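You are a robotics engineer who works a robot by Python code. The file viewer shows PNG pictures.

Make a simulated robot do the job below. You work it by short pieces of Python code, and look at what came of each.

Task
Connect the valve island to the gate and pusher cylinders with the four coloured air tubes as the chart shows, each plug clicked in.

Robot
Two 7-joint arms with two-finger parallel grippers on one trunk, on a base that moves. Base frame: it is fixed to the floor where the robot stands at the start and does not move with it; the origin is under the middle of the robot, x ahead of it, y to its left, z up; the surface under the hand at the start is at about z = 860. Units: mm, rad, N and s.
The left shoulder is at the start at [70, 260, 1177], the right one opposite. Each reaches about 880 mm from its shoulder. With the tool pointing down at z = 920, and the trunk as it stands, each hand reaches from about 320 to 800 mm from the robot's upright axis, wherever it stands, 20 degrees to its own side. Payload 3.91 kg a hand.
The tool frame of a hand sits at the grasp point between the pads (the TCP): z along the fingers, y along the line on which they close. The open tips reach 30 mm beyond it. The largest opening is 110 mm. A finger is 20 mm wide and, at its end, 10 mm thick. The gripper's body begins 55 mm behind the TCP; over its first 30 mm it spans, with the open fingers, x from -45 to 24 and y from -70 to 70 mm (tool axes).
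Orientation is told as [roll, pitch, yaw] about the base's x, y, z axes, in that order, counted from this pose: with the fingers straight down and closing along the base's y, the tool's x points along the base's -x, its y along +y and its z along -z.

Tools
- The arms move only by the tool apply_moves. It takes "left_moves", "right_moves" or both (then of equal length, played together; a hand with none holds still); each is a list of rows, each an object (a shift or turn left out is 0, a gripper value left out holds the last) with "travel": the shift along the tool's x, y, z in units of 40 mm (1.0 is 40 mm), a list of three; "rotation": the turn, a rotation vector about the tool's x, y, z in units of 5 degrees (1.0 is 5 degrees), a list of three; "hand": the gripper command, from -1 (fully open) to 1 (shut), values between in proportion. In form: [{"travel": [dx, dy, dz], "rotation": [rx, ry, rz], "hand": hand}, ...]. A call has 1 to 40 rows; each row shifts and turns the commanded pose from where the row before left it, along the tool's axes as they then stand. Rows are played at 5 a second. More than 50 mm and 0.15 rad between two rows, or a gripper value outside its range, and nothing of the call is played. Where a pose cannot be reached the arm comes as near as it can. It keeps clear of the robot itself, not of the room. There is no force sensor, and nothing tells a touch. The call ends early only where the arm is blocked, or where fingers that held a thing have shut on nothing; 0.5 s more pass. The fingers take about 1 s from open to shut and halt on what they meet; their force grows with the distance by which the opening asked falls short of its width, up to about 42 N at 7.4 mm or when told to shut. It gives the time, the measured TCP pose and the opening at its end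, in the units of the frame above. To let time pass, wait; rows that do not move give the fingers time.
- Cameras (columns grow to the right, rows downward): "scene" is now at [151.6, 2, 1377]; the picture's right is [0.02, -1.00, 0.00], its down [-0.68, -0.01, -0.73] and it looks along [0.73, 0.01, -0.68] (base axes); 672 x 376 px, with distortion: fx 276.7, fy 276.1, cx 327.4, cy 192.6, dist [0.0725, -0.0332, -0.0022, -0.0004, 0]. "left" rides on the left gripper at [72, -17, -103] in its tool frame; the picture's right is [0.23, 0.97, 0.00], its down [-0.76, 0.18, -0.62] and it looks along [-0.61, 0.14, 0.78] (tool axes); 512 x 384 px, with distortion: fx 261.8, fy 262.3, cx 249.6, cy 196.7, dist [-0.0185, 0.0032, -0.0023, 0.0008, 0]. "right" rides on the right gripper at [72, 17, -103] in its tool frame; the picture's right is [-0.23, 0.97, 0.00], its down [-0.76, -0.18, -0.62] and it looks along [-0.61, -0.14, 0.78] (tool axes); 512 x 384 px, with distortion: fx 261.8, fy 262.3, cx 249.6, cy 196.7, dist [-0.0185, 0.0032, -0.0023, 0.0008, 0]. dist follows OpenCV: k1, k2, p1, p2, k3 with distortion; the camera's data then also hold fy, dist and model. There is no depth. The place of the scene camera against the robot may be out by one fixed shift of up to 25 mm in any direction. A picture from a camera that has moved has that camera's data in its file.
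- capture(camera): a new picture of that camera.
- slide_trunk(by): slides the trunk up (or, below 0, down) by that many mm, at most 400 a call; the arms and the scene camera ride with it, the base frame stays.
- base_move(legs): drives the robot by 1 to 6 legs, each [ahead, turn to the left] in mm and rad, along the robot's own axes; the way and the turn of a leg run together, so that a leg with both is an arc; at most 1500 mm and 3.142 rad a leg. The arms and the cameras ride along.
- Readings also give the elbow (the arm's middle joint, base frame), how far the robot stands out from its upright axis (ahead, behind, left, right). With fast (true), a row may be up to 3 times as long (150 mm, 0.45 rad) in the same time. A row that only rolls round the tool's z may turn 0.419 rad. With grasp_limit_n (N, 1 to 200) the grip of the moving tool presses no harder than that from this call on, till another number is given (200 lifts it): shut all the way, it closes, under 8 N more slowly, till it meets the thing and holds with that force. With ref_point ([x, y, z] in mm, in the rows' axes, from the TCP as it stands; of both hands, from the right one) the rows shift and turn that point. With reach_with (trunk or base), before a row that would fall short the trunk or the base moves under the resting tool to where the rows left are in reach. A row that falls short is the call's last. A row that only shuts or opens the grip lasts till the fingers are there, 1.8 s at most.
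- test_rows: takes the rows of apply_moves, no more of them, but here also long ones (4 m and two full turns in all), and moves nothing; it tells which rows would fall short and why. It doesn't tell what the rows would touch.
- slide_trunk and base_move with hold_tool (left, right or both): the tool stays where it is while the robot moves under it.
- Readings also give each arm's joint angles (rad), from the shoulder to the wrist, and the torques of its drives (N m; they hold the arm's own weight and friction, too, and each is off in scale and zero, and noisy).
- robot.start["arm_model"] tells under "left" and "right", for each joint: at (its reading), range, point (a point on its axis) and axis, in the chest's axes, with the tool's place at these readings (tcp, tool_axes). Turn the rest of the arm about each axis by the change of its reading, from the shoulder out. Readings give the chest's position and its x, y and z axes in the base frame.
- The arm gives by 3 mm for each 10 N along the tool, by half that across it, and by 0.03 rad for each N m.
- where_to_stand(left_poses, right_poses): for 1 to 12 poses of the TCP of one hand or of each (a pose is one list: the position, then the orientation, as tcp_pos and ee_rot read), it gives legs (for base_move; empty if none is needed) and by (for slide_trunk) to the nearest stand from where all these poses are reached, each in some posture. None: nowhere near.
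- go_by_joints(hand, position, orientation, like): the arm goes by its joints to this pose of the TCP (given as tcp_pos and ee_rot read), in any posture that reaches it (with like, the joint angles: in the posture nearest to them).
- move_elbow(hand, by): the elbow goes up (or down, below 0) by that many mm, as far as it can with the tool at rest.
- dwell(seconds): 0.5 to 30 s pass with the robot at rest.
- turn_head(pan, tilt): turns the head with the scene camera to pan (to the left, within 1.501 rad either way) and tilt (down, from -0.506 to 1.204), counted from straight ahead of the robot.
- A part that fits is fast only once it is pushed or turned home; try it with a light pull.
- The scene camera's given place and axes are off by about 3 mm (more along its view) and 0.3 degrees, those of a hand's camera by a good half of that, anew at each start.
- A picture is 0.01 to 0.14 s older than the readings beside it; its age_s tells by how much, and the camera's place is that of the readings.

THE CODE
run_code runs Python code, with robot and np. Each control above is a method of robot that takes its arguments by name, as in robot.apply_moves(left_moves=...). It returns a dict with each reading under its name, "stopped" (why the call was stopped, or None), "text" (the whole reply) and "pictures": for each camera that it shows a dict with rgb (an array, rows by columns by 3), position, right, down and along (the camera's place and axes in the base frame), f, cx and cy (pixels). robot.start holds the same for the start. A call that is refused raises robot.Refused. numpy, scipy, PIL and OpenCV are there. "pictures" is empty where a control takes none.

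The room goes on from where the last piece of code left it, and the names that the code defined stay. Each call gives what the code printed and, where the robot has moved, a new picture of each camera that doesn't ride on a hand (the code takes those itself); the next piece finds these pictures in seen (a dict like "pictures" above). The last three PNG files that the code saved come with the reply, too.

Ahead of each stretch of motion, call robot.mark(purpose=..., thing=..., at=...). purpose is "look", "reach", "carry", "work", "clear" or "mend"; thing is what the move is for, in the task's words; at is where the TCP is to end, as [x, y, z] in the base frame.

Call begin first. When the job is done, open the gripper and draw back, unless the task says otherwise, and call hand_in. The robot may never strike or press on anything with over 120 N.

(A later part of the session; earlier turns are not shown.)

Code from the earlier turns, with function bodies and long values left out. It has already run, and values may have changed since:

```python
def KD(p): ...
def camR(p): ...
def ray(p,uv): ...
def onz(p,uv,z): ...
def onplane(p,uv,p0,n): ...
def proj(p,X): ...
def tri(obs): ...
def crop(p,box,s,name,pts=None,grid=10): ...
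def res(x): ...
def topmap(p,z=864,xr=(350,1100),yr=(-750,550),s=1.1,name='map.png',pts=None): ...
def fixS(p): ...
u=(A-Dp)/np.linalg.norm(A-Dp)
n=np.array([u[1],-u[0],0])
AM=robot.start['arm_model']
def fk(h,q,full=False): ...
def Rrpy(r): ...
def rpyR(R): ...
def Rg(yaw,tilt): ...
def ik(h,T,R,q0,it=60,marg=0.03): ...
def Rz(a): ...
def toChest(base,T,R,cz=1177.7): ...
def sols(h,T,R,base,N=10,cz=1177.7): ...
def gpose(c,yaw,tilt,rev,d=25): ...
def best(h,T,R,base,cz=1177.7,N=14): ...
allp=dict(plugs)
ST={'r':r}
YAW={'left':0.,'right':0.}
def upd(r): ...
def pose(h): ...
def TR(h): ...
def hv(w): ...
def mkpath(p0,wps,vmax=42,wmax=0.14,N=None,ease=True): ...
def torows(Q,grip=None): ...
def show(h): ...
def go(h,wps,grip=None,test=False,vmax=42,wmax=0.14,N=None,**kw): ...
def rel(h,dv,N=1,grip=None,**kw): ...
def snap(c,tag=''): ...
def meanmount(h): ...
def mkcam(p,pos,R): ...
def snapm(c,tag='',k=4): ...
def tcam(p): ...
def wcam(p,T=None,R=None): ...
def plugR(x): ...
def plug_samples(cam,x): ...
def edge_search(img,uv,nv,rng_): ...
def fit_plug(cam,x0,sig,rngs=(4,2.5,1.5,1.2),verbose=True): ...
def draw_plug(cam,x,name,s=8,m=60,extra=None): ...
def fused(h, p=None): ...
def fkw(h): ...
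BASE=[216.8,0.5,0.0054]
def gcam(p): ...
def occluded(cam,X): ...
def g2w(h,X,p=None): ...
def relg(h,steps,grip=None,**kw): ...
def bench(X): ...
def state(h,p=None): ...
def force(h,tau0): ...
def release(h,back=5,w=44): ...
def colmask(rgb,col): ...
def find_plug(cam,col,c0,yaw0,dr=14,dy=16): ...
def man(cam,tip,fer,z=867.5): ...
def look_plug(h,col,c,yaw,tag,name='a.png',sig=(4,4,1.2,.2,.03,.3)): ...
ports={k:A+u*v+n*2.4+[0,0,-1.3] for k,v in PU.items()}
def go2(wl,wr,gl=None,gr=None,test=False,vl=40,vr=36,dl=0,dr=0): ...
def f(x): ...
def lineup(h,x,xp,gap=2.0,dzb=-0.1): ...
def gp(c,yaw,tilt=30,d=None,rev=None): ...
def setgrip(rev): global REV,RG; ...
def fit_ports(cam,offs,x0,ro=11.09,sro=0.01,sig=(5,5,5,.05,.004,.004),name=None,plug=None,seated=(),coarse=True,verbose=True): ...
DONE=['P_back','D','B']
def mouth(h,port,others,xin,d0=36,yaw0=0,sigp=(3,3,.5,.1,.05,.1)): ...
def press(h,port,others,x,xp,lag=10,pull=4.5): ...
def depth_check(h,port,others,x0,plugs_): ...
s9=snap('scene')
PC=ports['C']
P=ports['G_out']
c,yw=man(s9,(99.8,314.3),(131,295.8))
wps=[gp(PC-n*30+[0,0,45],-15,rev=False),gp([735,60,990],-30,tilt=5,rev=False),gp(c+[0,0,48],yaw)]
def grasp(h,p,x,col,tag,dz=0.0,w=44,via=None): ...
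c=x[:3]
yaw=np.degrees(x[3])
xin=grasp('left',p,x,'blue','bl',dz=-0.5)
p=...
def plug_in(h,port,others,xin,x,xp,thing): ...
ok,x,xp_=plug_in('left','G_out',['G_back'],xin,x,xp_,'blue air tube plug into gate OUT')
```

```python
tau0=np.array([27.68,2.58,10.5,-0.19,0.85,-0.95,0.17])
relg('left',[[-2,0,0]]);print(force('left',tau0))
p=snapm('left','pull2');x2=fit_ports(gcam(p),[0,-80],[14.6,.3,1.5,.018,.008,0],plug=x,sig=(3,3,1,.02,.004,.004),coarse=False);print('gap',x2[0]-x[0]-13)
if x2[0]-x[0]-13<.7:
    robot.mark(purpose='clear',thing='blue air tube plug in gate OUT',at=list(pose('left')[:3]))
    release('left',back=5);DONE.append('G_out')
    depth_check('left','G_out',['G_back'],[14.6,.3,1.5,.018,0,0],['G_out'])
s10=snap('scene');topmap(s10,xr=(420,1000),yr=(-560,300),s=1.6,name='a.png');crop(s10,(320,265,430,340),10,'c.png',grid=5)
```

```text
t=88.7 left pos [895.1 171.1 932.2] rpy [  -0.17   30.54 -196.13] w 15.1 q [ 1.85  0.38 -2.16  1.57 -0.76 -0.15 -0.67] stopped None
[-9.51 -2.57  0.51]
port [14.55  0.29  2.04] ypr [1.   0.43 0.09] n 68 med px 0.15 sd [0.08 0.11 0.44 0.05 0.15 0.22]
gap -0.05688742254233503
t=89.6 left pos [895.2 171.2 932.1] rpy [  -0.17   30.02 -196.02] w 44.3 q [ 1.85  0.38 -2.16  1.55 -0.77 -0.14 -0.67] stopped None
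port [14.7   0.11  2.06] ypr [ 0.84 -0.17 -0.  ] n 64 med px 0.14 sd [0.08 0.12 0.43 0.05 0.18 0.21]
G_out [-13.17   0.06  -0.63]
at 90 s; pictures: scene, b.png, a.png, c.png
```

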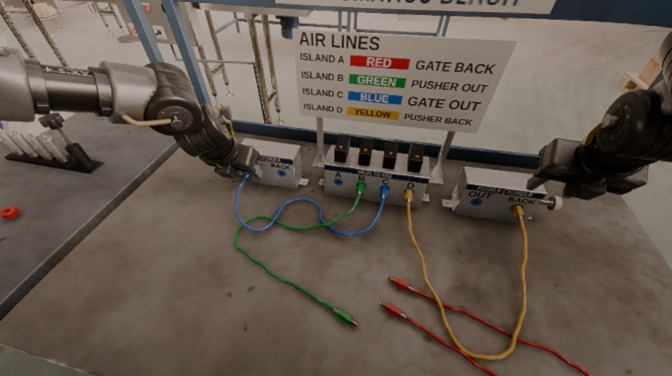

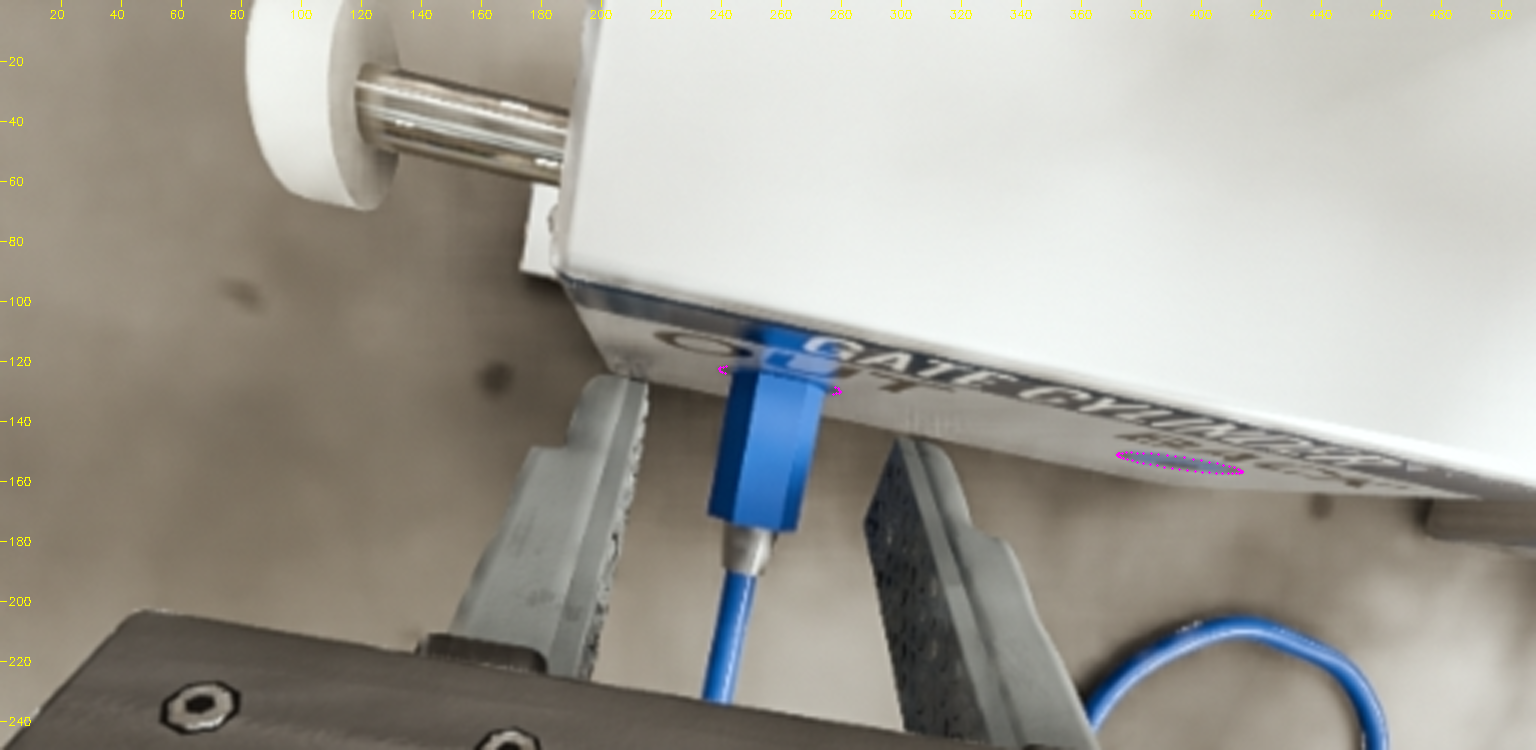

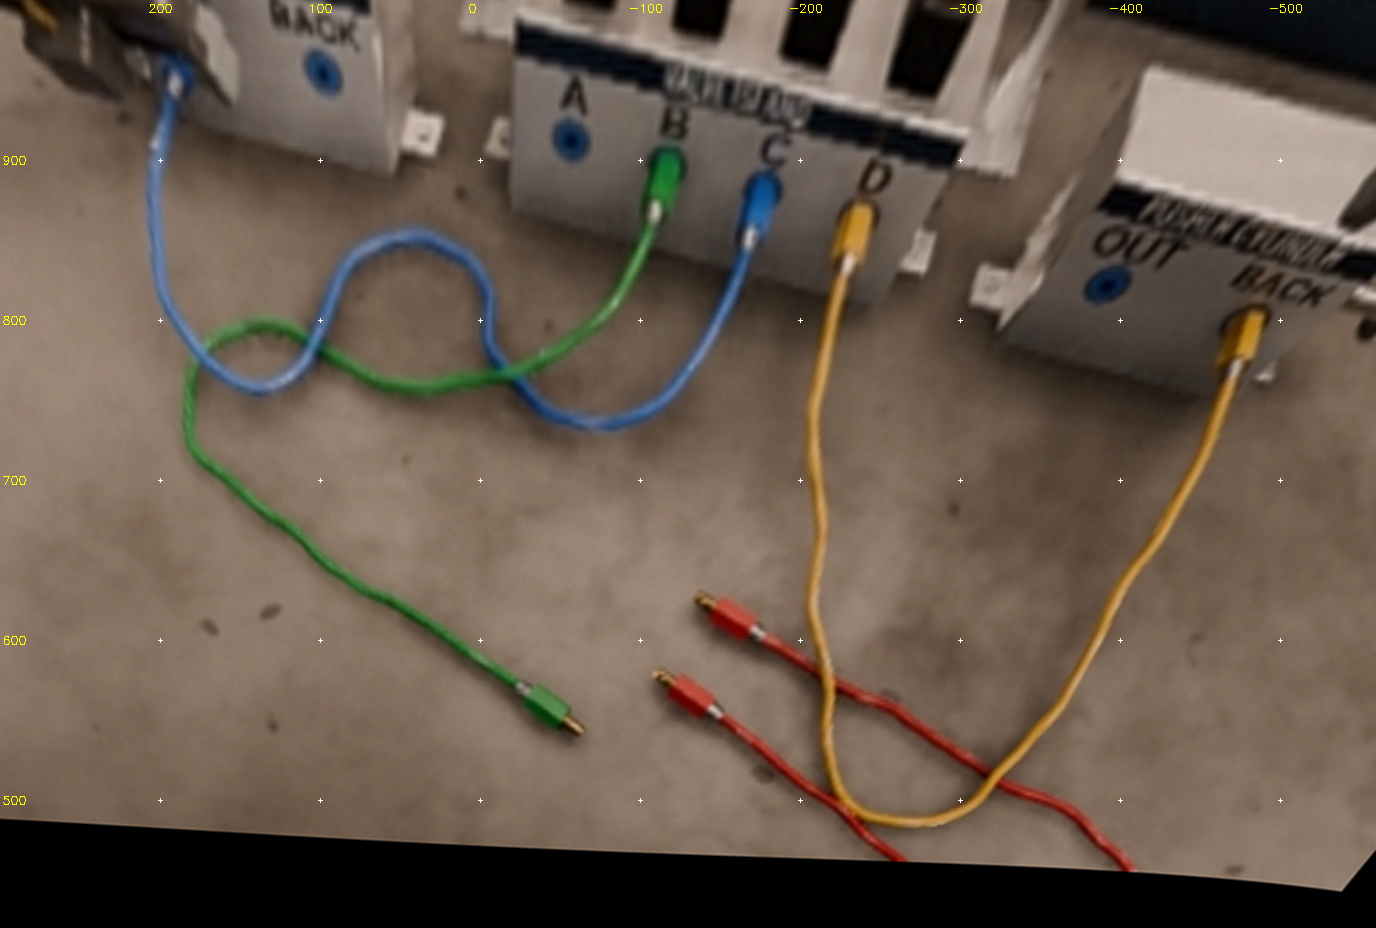

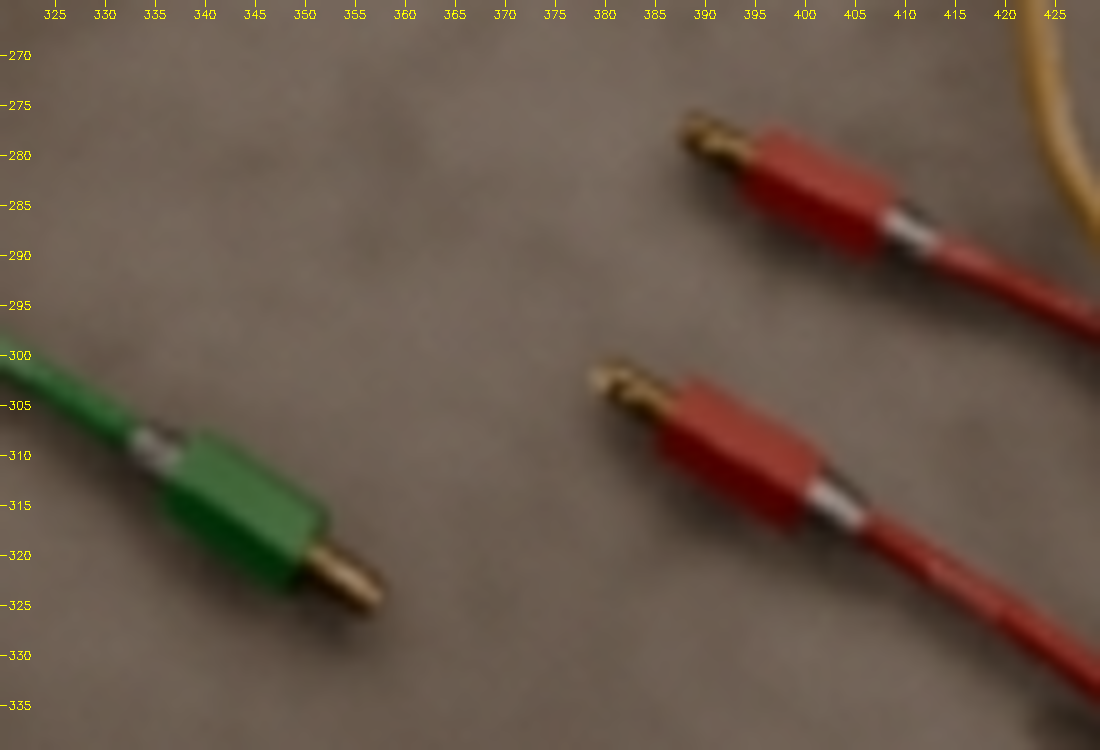

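```python
allp['g_near']=man(s10,(357.7,324.7),(332.7,307.5));allp['r_far']=man(s10,(387.5,277.3),(413,288.8));allp['r_near']=man(s10,(378.3,301.5),(406,316.3))
allp.update({k:(v-n*5,-15) for k,v in ports.items()})
def margin(h,T,R,b,cz):
    s_=best(h,T,R,b,cz,N=16)
    if s_ is None: return None
    s_=s_[s_[:,2]<-1.2]
    if not len(s_): return None
    rg=np.array(AM[h]['range']);m=np.minimum(s_-rg[:,0],rg[:,1]-s_);i=m.min(1).argmax();return m[i].min(),m[i].argmin()+1
bases=[((217,0,-.45),1178),((217,0,-.55),1178),((217,0,-.55),1260),((180,10,-.55),1178),((180,10,-.62),1178),((160,17,-.58),1178),((160,17,-.65),1178),((180,10,-.62),1240)]
print(bases)
for k in ['g_near','P_out','r_far','r_near','A','G_back']:
    line=f'{k:7s}'
    for b,cz in bases:
        m=margin('left',*gpose(*allp[k],30,1,28),b,cz);line+=' | '+(f'{m[0]:4.2f} j{m[1]}' if m else ' '*7)
    print(line)
```

```text
man [558.03 -41.32 867.5 ] -127.0 51.6
man [ 612.38 -156.71  867.5 ] 59.8 49.8
man [ 564.28 -130.45  867.5 ] 57.6 51.7
[((217, 0, -0.45), 1178), ((217, 0, -0.55), 1178), ((217, 0, -0.55), 1260), ((180, 10, -0.55), 1178), ((180, 10, -0.62), 1178), ((160, 17, -0.58), 1178), ((160, 17, -0.65), 1178), ((180, 10, -0.62), 1240)]
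g_near  | 0.08 j4 |         | 0.15 j4 | 0.11 j4 | 0.06 j4 | 0.15 j4 | 0.10 j4 | 0.16 j4
P_out   | 0.07 j2 | 0.19 j2 | 0.20 j2 | 0.18 j5 | 0.26 j5 | 0.21 j2 | 0.29 j2 | 0.27 j5
r_far   |         | 0.07 j2 | 0.04 j5 | 0.08 j2 | 0.16 j2 | 0.03 j5 | 0.20 j2 | 0.15 j2
r_near  |         | 0.07 j2 | 0.05 j2 | 0.03 j5 | 0.13 j2 | 0.14 j2 | 0.18 j5 | 0.09 j5
A       | 0.34 j3 | 0.32 j3 | 0.38 j3 | 0.30 j3 | 0.27 j3 | 0.30 j3 | 0.22 j3 | 0.39 j3
G_back  | 0.36 j5 | 0.34 j5 | 0.50 j4 | 0.39 j3 | 0.29 j5 | 0.36 j5 | 0.34 j3 | 0.45 j5
at 90 s; pictures: none, as the robot has not moved
```

```python
B1=[165.3,17,BASE[2]-0.62]
def virt(g):
    a=BASE[2]-B1[2];T=Rz(a)@(g[:3]-[B1[0],B1[1],0])+[BASE[0],BASE[1],0];return np.r_[T,g[3],g[4],g[5]+a]
PG=ports['G_out'];c,yaw=allp['g_near'];yaw-=360;P=ports['P_out']
w0=[gp(PG-n*32+[0,0,42],-376),gp([730,190,975],-410),virt(gp(c+[0,0,48],yaw))]
cg=[gp(c+[10,-8,50],yaw+8),gp([660,-150,975],-85-360),gp([695,-280,965],-45-360),gp(P-n*72+u*5+[0,0,10],-380),gp(P-n*36,-375)]
t=go('left',w0+[virt(gp(c,yaw))],test=True)
t=go('left',w0+[virt(g) for g in [gp(c,yaw)]+cg+[gp(P-n*2,-375)]],test=True)
cr,yr=allp['r_far'];yr-=360;cn,yn=allp['r_near'];yn-=360
w1=[gp(P-n*32+[0,0,42],-375),gp([680,-260,965],-340),gp(cr+[0,0,48],yr),gp(cr,yr)]
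t=go('left',w0+[virt(g) for g in [gp(c,yaw)]+cg+[gp(P-n*2,-375)]+w1],test=True)
t=go('left',w0+[virt(g) for g in [gp(c,yaw)]+cg+[gp(P-n*2,-375)]+w1+[gp(cr+[20,10,60],yr-8),gp(ports['A']-n*20,-375),gp(cn+[0,0,48],yn),gp(cn,yn)]],test=True)
```

```text
14 rows: every row is in reach
29 rows: every row is in reach
41 rows: every row is in reach
61 rows: every row is in reach
at 90 s; pictures: scene
```

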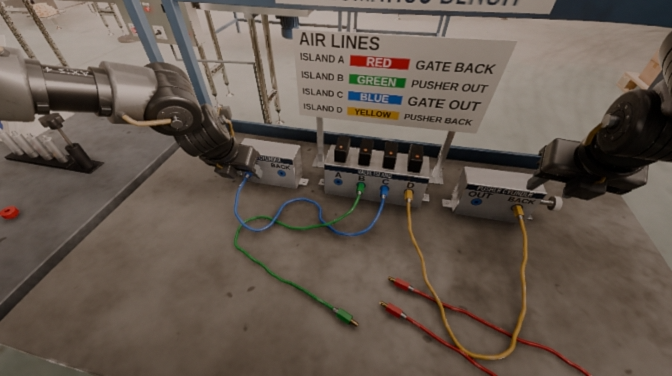

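```python
robot.mark(purpose='reach',thing='green air tube, second plug',at=list(gp(c,yaw)[:3]))
go('left',w0,grip=44,vmax=38)
r=upd(robot.base_move(legs=[[-55,-0.62]]));YAW['left']-=.62;YAW['right']-=.62
r=upd(robot.turn_head(pan=0.42,tilt=0.9));print(r['text'])
ax=np.array(r['chest axes']);BASE=[r['robot x, y, heading'][0],r['robot x, y, heading'][1],np.arctan2(ax[0,1],ax[0,0])];print(BASE)
p,x=look_plug('left','green',c,yaw,'pre_gnear')
```

```text
t=92.6 left pos [571.1 198.2 942.2] rpy [  -0.17   29.85 -271.76] w 44.3 q [ 1.98  0.9  -2.2   2.47 -0.67 -0.   -1.72] stopped None
time: 96.7
left_tcp_pos: [568.6, -31.2, 941.5]
left_ee_rot: [0.0, 0.524, 0.911]
left_grip_width: 44.3
left_joint angles: [1.976, 0.901, -2.196, 2.466, -0.67, 0.0, -1.719]
left_joint torques: [17.77, 0.4, 8.87, 2.74, 1.07, -0.3, 0.2]
left_elbow: [737.2, 273.3, 1261.0]
right_tcp_pos: [315.6, -603.3, 1034.3]
right_ee_rot: [0.0, 0.519, 2.073]
right_grip_width: 44.5
right_joint angles: [2.342, 0.958, -2.271, 2.281, -1.318, -0.225, 0.086]
right_joint torques: [14.43, -7.83, 6.74, -1.8, -0.05, -0.65, -0.02]
right_elbow: [47.2, -584.2, 1327.9]
trunk travel left (down, up): [-688.0, 252.0]
robot x, y, heading: [165.7, 16.7, -0.626]
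stands out: [517.0, 284.0, 619.0, 634.0]
chest position: [168.0, 16.5, 1178.0]
chest axes: [[0.8104, -0.5859, -0.0001], [0.5859, 0.8104, 0.0001], [0.0001, -0.0001, 1.0]]
head pan, tilt: [0.421, 0.901]
[165.7, 16.7, np.float64(-0.6259804486629785)]
coarse 1.0 [559.53 -43.82 867.5 ] -489.00063612797493
plug [559.1  -43.59 865.06] ypr [-485.93   -0.55   -0.13] n 71 med px 0.13 sd [0.1  0.08 0.67 0.28 1.1  0.63]
at 97 s; pictures: scene, a.png
```

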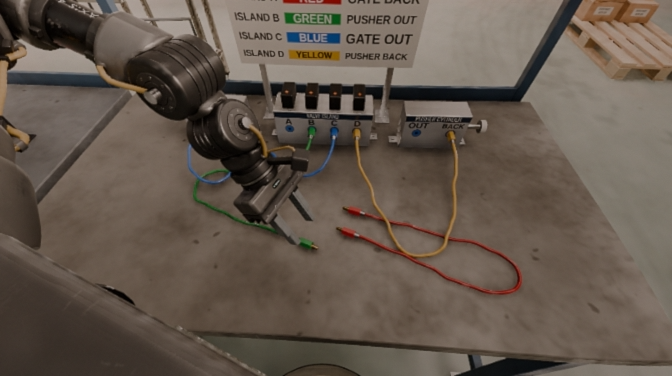

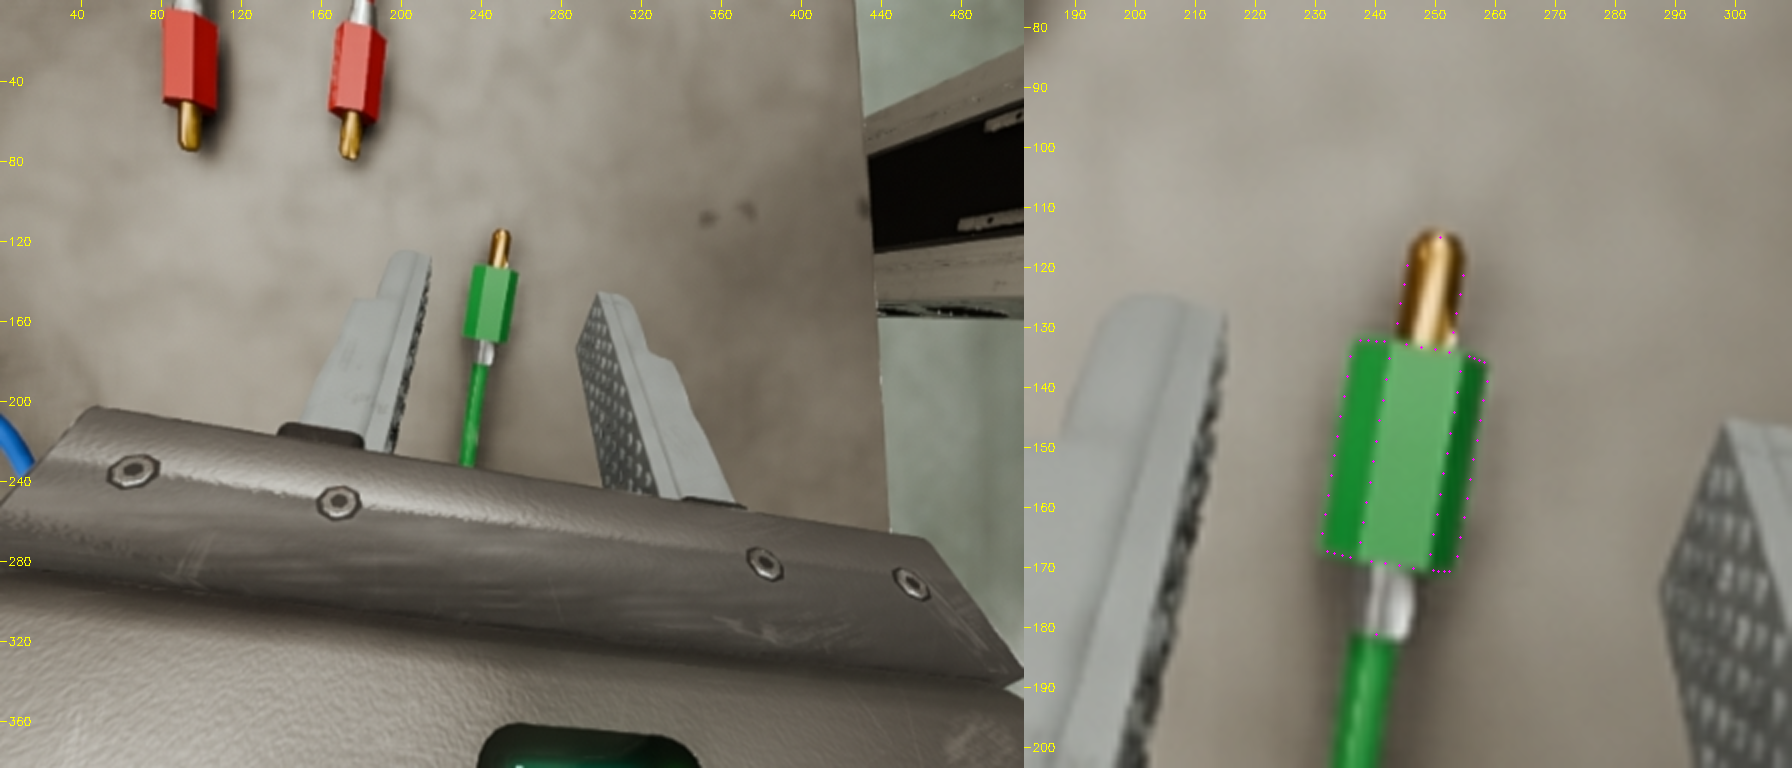

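```python
c=x[:3];yaw=np.degrees(x[3]);xin=grasp('left',p,x,'green','gnear',dz=1.3)
if xin is not None and ST['r']['left_grip_width']>12:
    cg=[gp(c+[14,-4,48],yaw+5),gp([685,-105,970],-100-360),gp([722,-245,968],-60-360),gp(P-n*62+u*6+[0,0,12],-382),gp(P-n*36,-375)]
    t=go('left',cg+[gp(P-n*2,-375)],test=True)
    if 'every row is in reach' in t['text']:
        robot.mark(purpose='carry',thing='green air tube plug to pusher OUT',at=list(gp(P-n*13,-15)[:3]))
        go('left',cg,vmax=30,wmax=.135)
        p,x,xp_=mouth('left','P_out',['P_back'],xin)
```

```text
t=97.8 left pos [567.6 -34.7 891.2] rpy [   0.     29.91 -305.8 ] w 44.3 q [ 1.77  0.9  -2.15  2.42 -0.66 -0.13 -1.8 ] stopped None
coarse 1.0 [-2.  0.  0.] 0.0
plug [-1.79 -0.59 -0.43] ypr [-0.04 -0.31 -0.01] n 72 med px 0.17 sd [0.07 0.08 0.39 0.23 0.79 0.48]
  plug pt (bench) read [-293.27  -71.94  866.21] fk [-296.19  -72.98  866.11] tau [19.55  2.31  8.98  4.18  1.02 -0.18  0.22]
t=98.6 left pos [567.7 -34.7 891.2] rpy [   0.     29.91 -305.8 ] w 15.3 q [ 1.77  0.9  -2.15  2.42 -0.66 -0.13 -1.8 ] stopped None
plug [-1.63  0.01  0.15] ypr [ 0.25  0.08 -0.32] n 45 med px 0.06 sd [0.07 0.14 0.41 0.28 0.77 0.96]
18 rows: every row is in reach
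t=102.9 left pos [ 731.2 -342.4  938.3] rpy [  -0.06   30.25 -195.16] w 15.3 q [ 1.8  -0.13 -2.08  1.18 -1.21 -0.12  0.12] stopped None
  plug pt (bench) read [ -36.32 -313.6   912.65] fk [ -39.04 -314.95  911.76] tau [29.56  6.04  8.08 -0.27  0.28 -1.09  0.31]
plug [-1.69  0.1   0.08] ypr [-0.45  0.52  0.47] n 46 med px 0.09 sd [0.09 0.14 0.34 0.31 1.03 1.04]
port [37.98 -1.26 -1.97] ypr [ 0.02  0.06 -0.12] n 70 med px 0.06 sd [0.12 0.08 0.4  0.07 0.15 0.22]
at 103 s; pictures: scene, a.png, b.png, c.png
```

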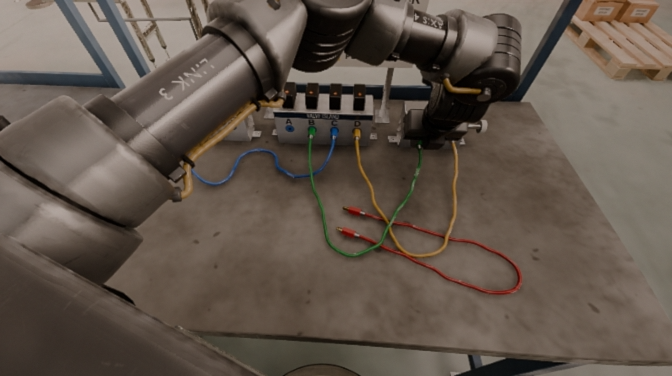

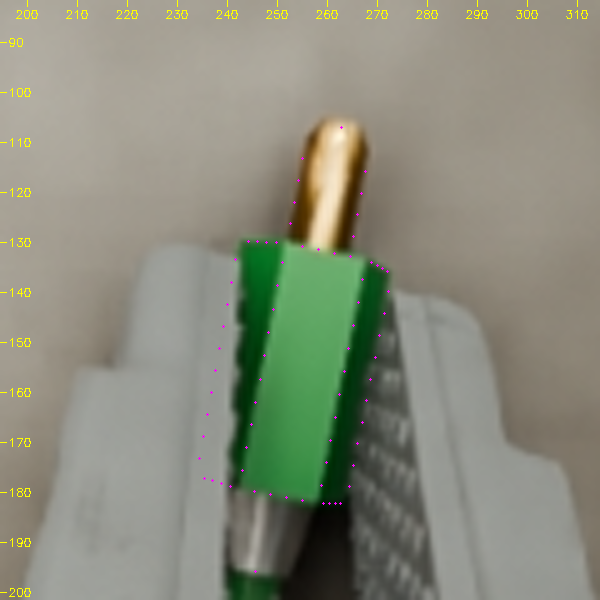

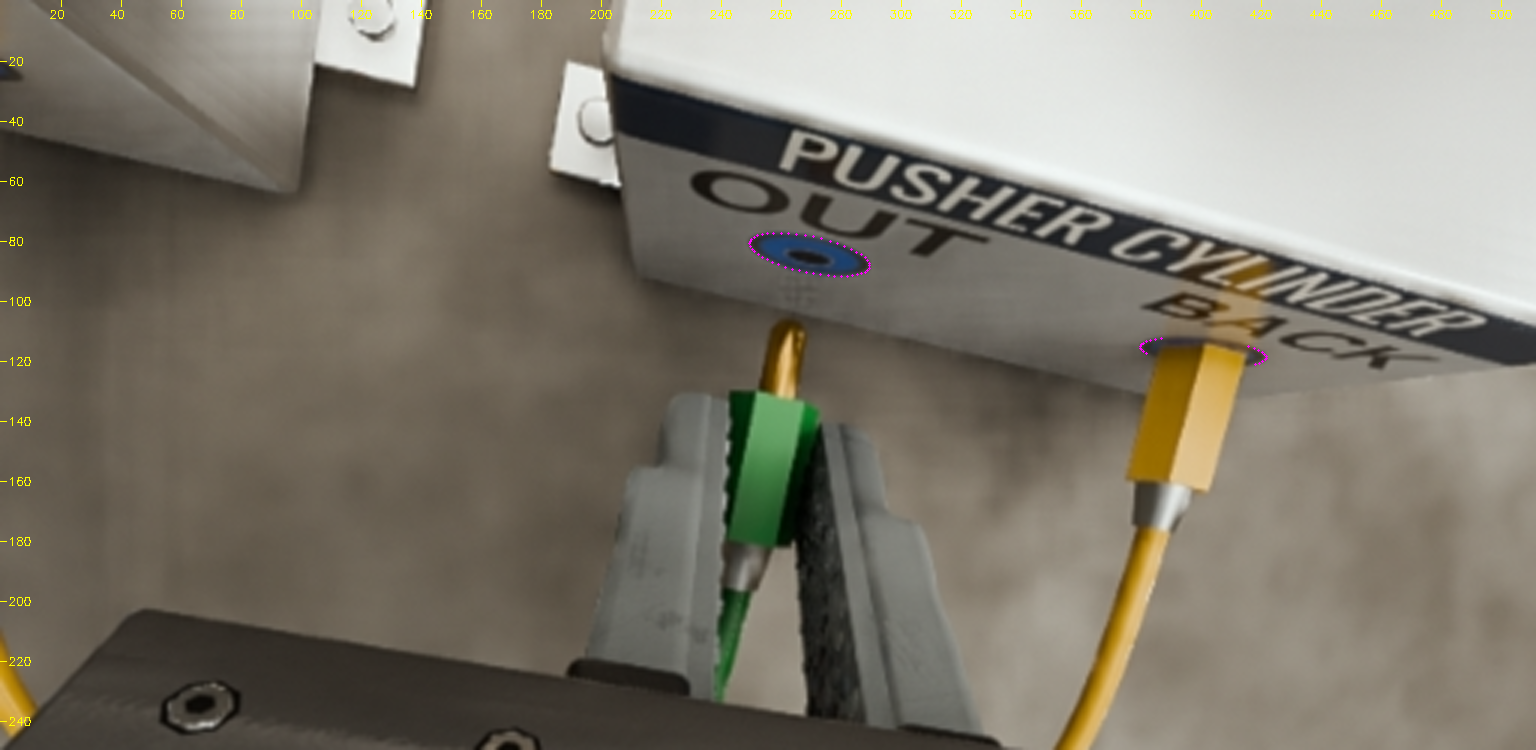

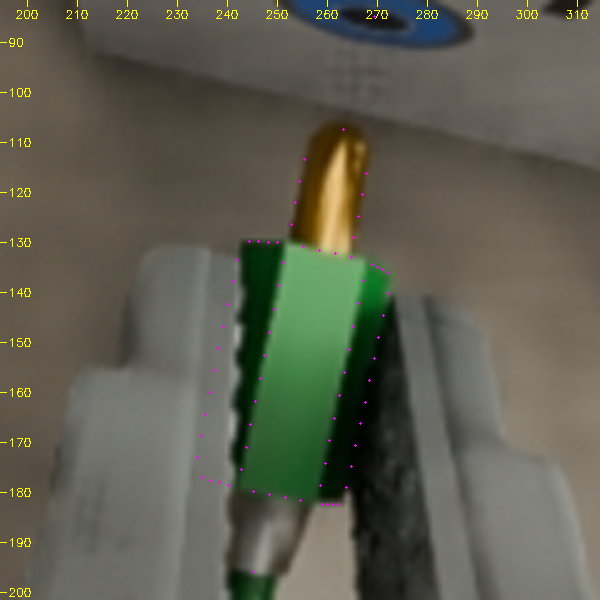

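```python
press.__defaults__=(9.5,5.3)
ok,x,xp_=plug_in('left','P_out',['P_back'],xin,x,xp_,'green air tube plug into pusher OUT');print(ok)
```

```text
t=103.9 left pos [ 741.8 -346.2  934. ] rpy [  -0.06   30.14 -195.39] w 15.3 q [ 1.78 -0.14 -2.09  1.12 -1.19 -0.1   0.08] stopped None
  plug pt (bench) read [ -24.84 -314.7   909.36] fk [ -27.68 -315.61  909.07] tau [29.56  5.6   8.28 -0.53  0.12 -0.94  0.14]
plug [-1.71  0.1   0.12] ypr [-0.51  0.66  0.41] n 45 med px 0.1 sd [0.09 0.15 0.34 0.33 1.08 1.09]
port [27.    0.26  0.72] ypr [ 0.07  0.11 -0.21] n 59 med px 0.09 sd [0.11 0.09 0.49 0.07 0.17 0.28]
error at mouth [28.71  0.34  0.6 ]
t=105.5 left pos [ 757.2 -351.1  934. ] rpy [  -0.29   29.45 -195.27] w 15.3 q [ 1.77 -0.15 -2.12  1.02 -1.17 -0.05 -0.01] stopped None
F push [20.35 -3.42  1.04]
  plug pt (bench) read [  -9.13 -315.2   908.99] fk [  -8.6  -315.28  908.07] tau [35.24  9.54  4.45 -5.99  1.07 -5.11  0.21]
needed 15.8 moved 15.7
port [11.29  0.02  1.68] ypr [ 0.17 -0.89 -0.12] n 22 med px 0.19 sd [0.11 0.25 0.72 0.08 0.28 0.27]
t=106.5 left pos [ 756.9 -350.   933.6] rpy [   0.29   30.71 -195.05] w 15.3 q [ 1.77 -0.14 -2.11  1.07 -1.18 -0.1   0.04] stopped None
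F pull [-11.36   1.12   0.11]
  plug pt (bench) read [  -9.45 -314.86  909.59] fk [ -12.7  -314.98  909.93] tau [26.99  2.54 10.28  1.68 -0.05  1.41  0.32]
port [11.04  0.72  3.95] ypr [ 0.72  0.63 -0.05] n 26 med px 0.29 sd [0.12 0.2  0.67 0.1  0.25 0.23]
gap under pull -0.26
True
at 107 s; pictures: scene, c.png, d.png, a.png
```

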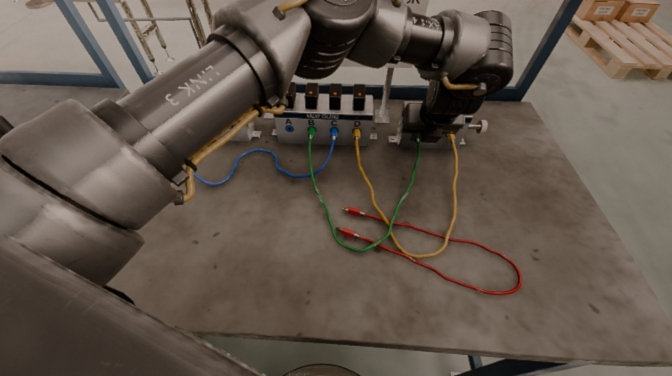

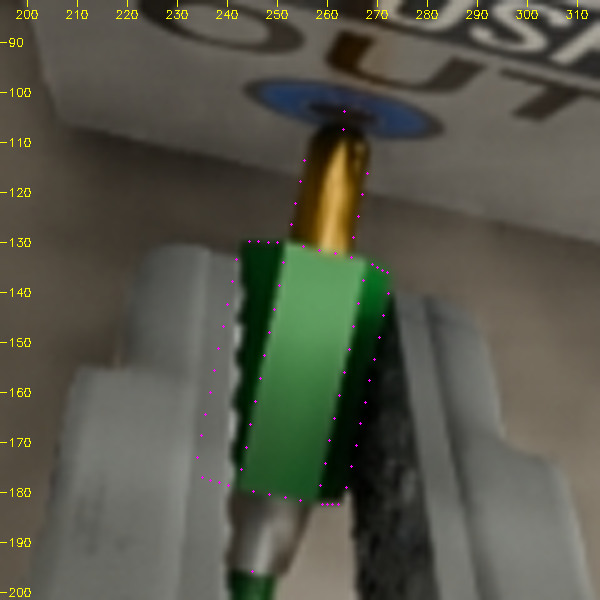

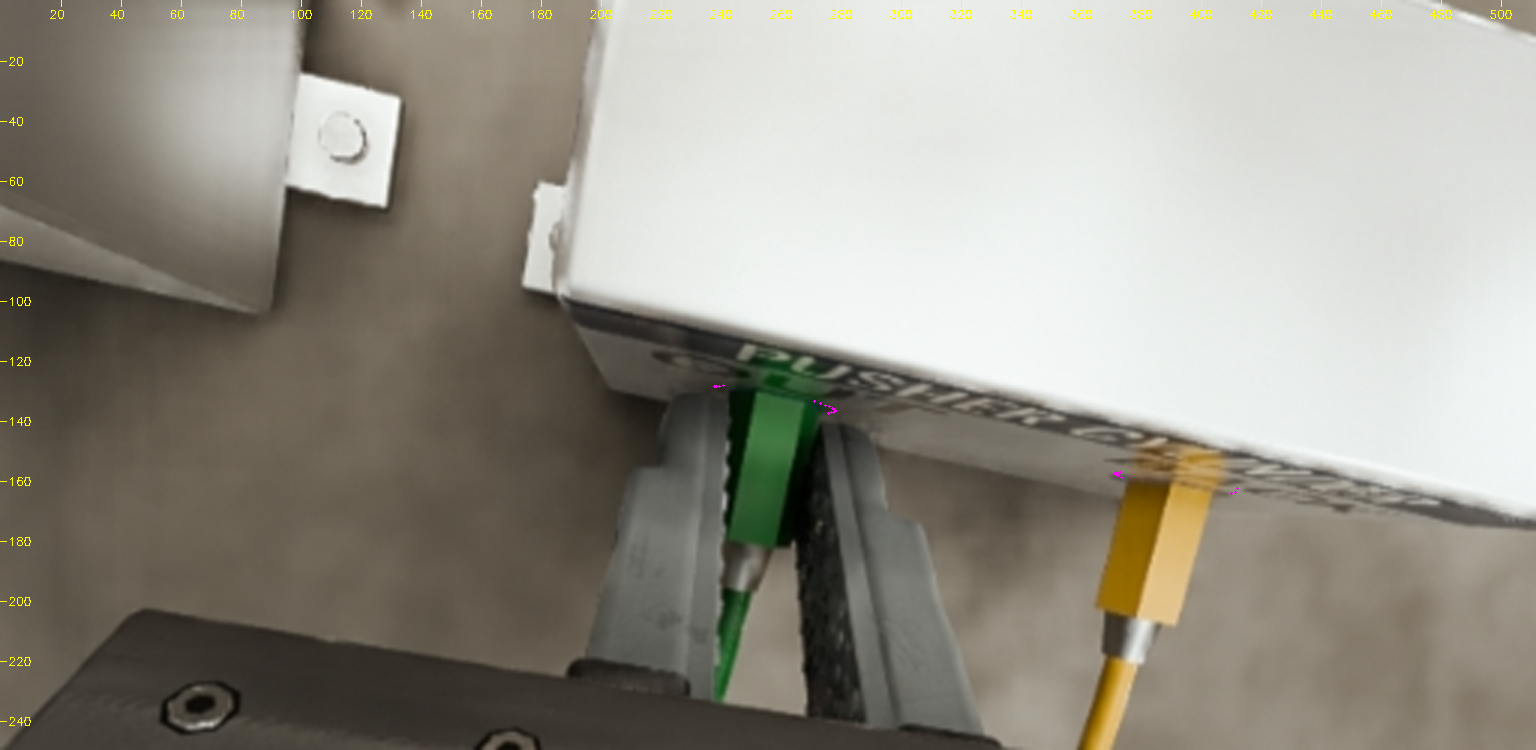

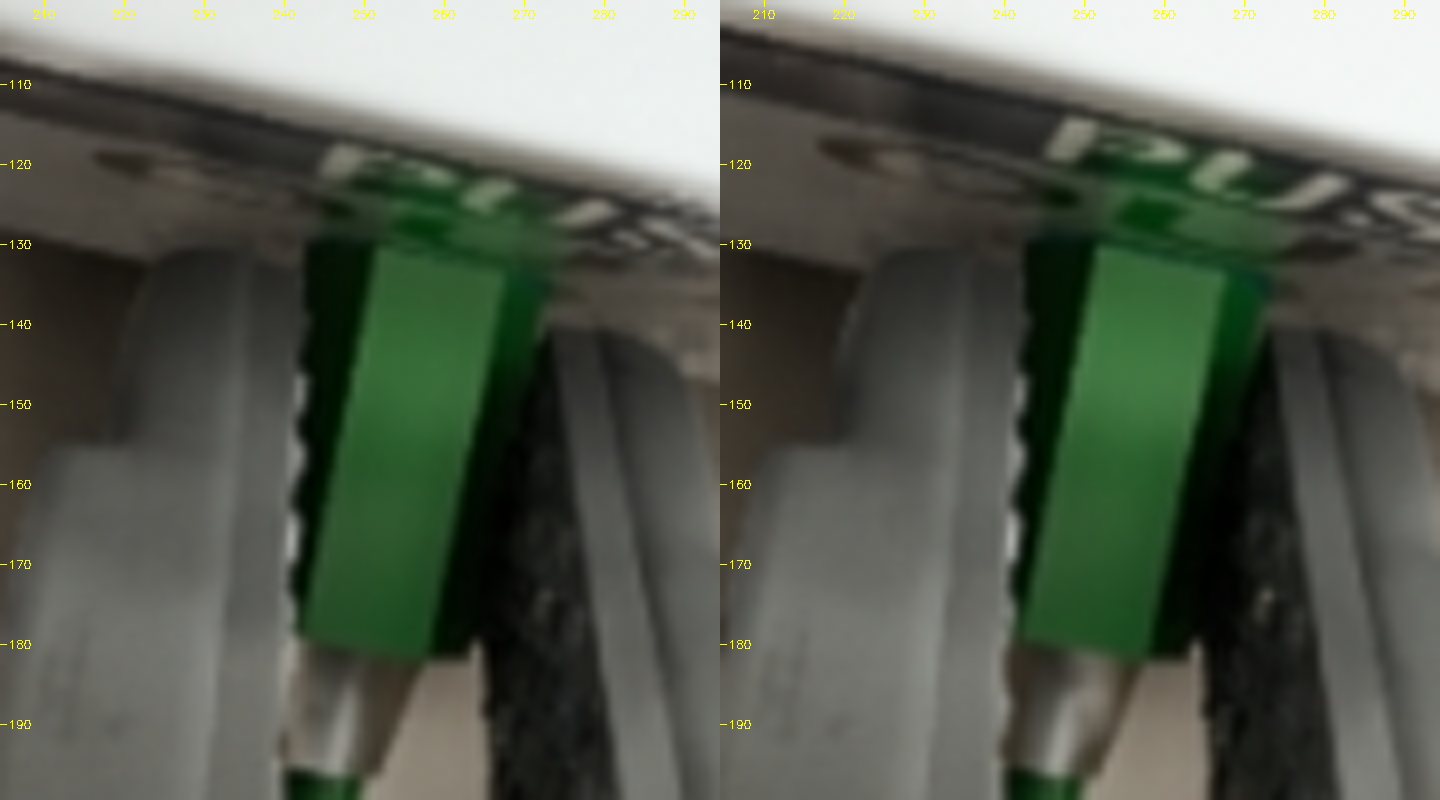

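```python
robot.mark(purpose='clear',thing='green air tube plug in pusher OUT',at=list(pose('left')[:3]))
release('left',back=4);DONE.append('P_out')
s11=snapm('scene');topmap(s11,xr=(350,950),yr=(-560,300),s=1.6,name='a.png');crop(s11,(315,180,465,275),10,'c.png',grid=5)
```

```text
t=107.4 left pos [ 756.6 -350.6  933.5] rpy [   0.11   29.85 -195.1 ] w 44.5 q [ 1.77 -0.14 -2.1   1.05 -1.18 -0.08  0.02] stopped None
at 107 s; pictures: scene, a.png, c.png
```

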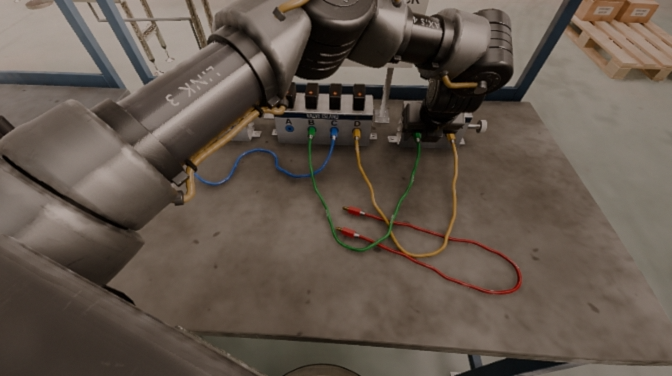

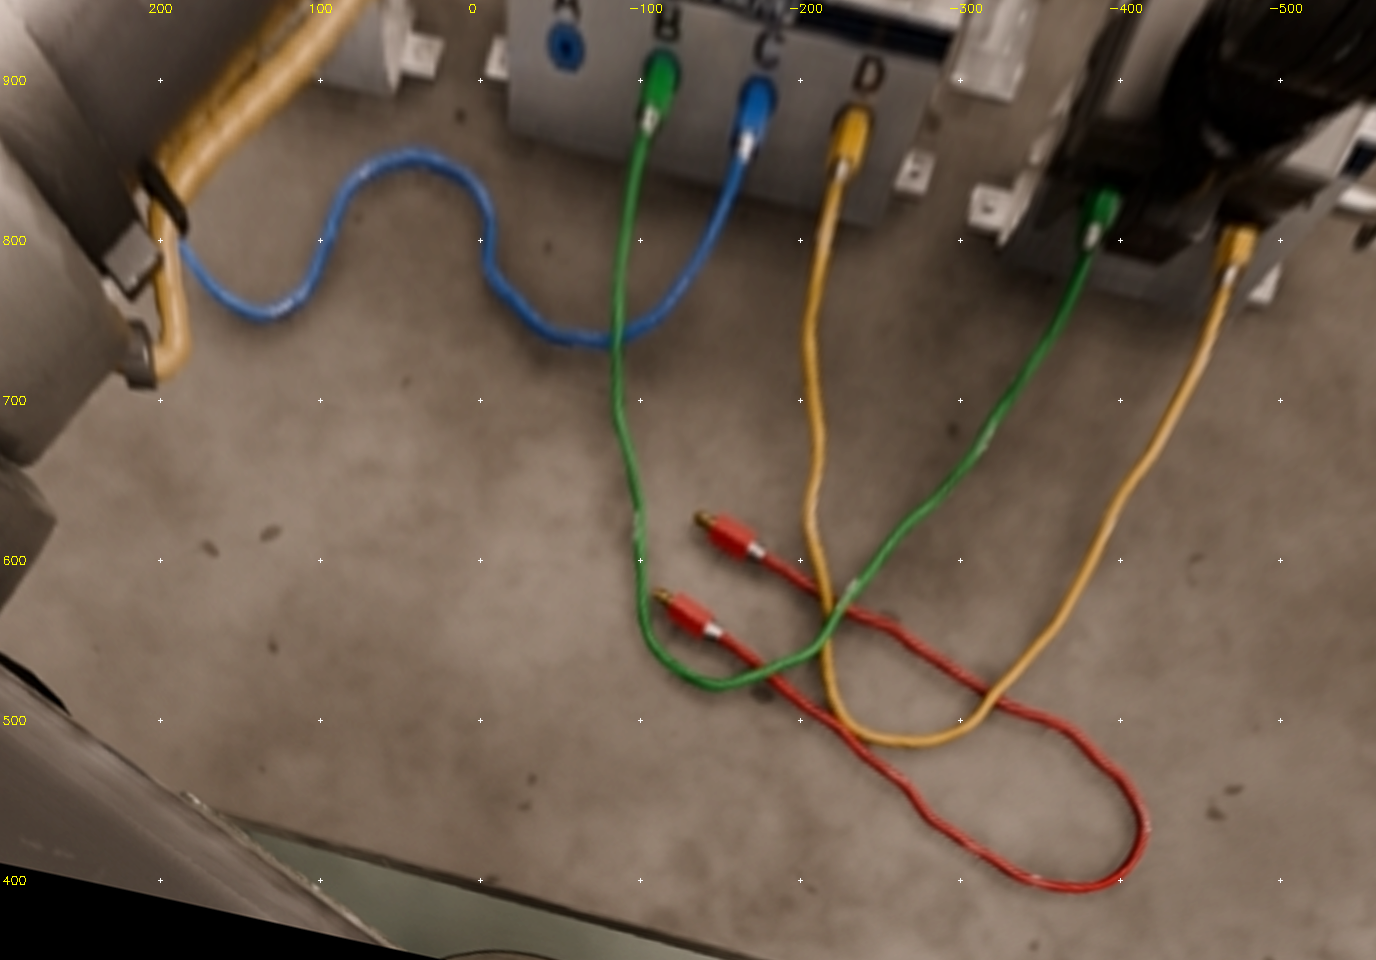

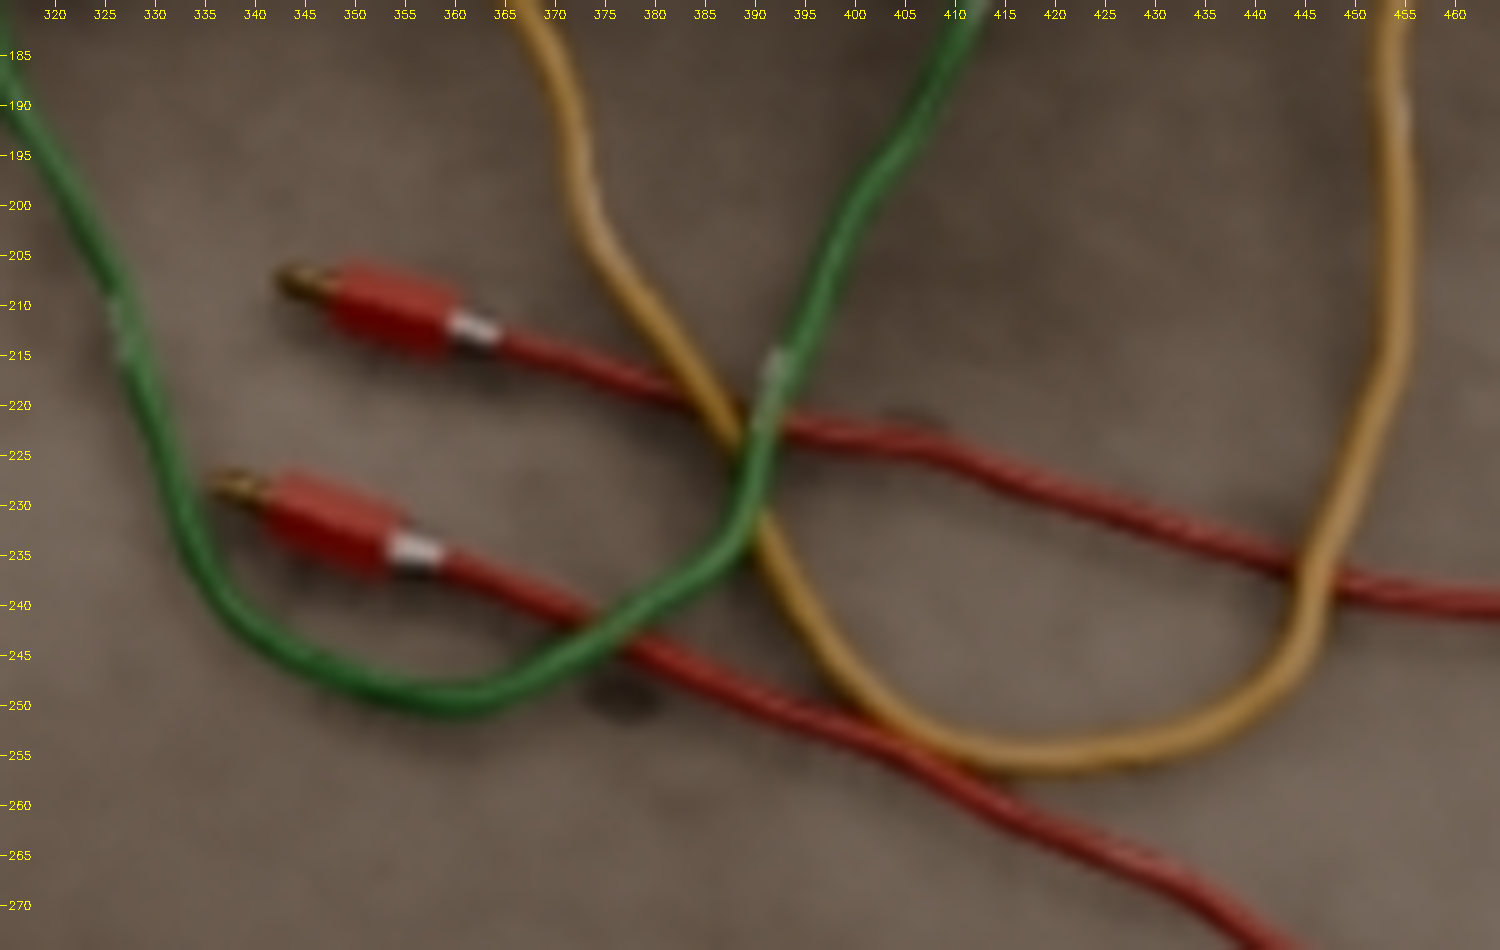

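```python
c,yaw=allp['r_far'];yaw-=360;print(man(s11,(341.8,207.2),(364.3,213.3)))
PP=ports['P_out'];P=ports['A']
w1=[gp(PP-n*30+[0,0,42],-375),gp([680,-255,965],-338),gp(c+[0,0,50],yaw)]
cr=[gp(c+[5,8,38],yaw),gp([665,-75,925],45-360),gp([745,-28,925],5-360),gp(P-n*70+[0,0,5],-372),gp(P-n*36,-375)]
t=go('left',w1+[gp(c,yaw)]+cr+[gp(P-n*2,-375)],test=True)
if 'every row is in reach' in t['text']:
    robot.mark(purpose='reach',thing='red air tube, far plug',at=list(gp(c,yaw)[:3]))
    go('left',w1,grip=42,vmax=36)
    p,x=look_plug('left','red',c,yaw,'pre_rfar')
```

```text
man [ 612.25 -156.19  867.5 ] 59.6 50.1
(array([ 612.25, -156.19,  867.5 ]), np.float64(59.63254149776272))
25 rows: every row is in reach
t=110.2 left pos [ 604.4 -165.4  940.1] rpy [   0.57   30.14 -119.75] w 41.1 q [ 2.03 -0.22 -2.28  1.72 -1.26  0.51  1.8 ] stopped None
coarse 1.0 [ 614.58 -158.31  867.5 ] -300.15139087590296
plug [ 615.29 -158.55  865.35] ypr [-301.78    0.47    0.6 ] n 69 med px 0.11 sd [0.11 0.09 0.64 0.3  1.02 0.57]
at 110 s; pictures: scene, a.png
```

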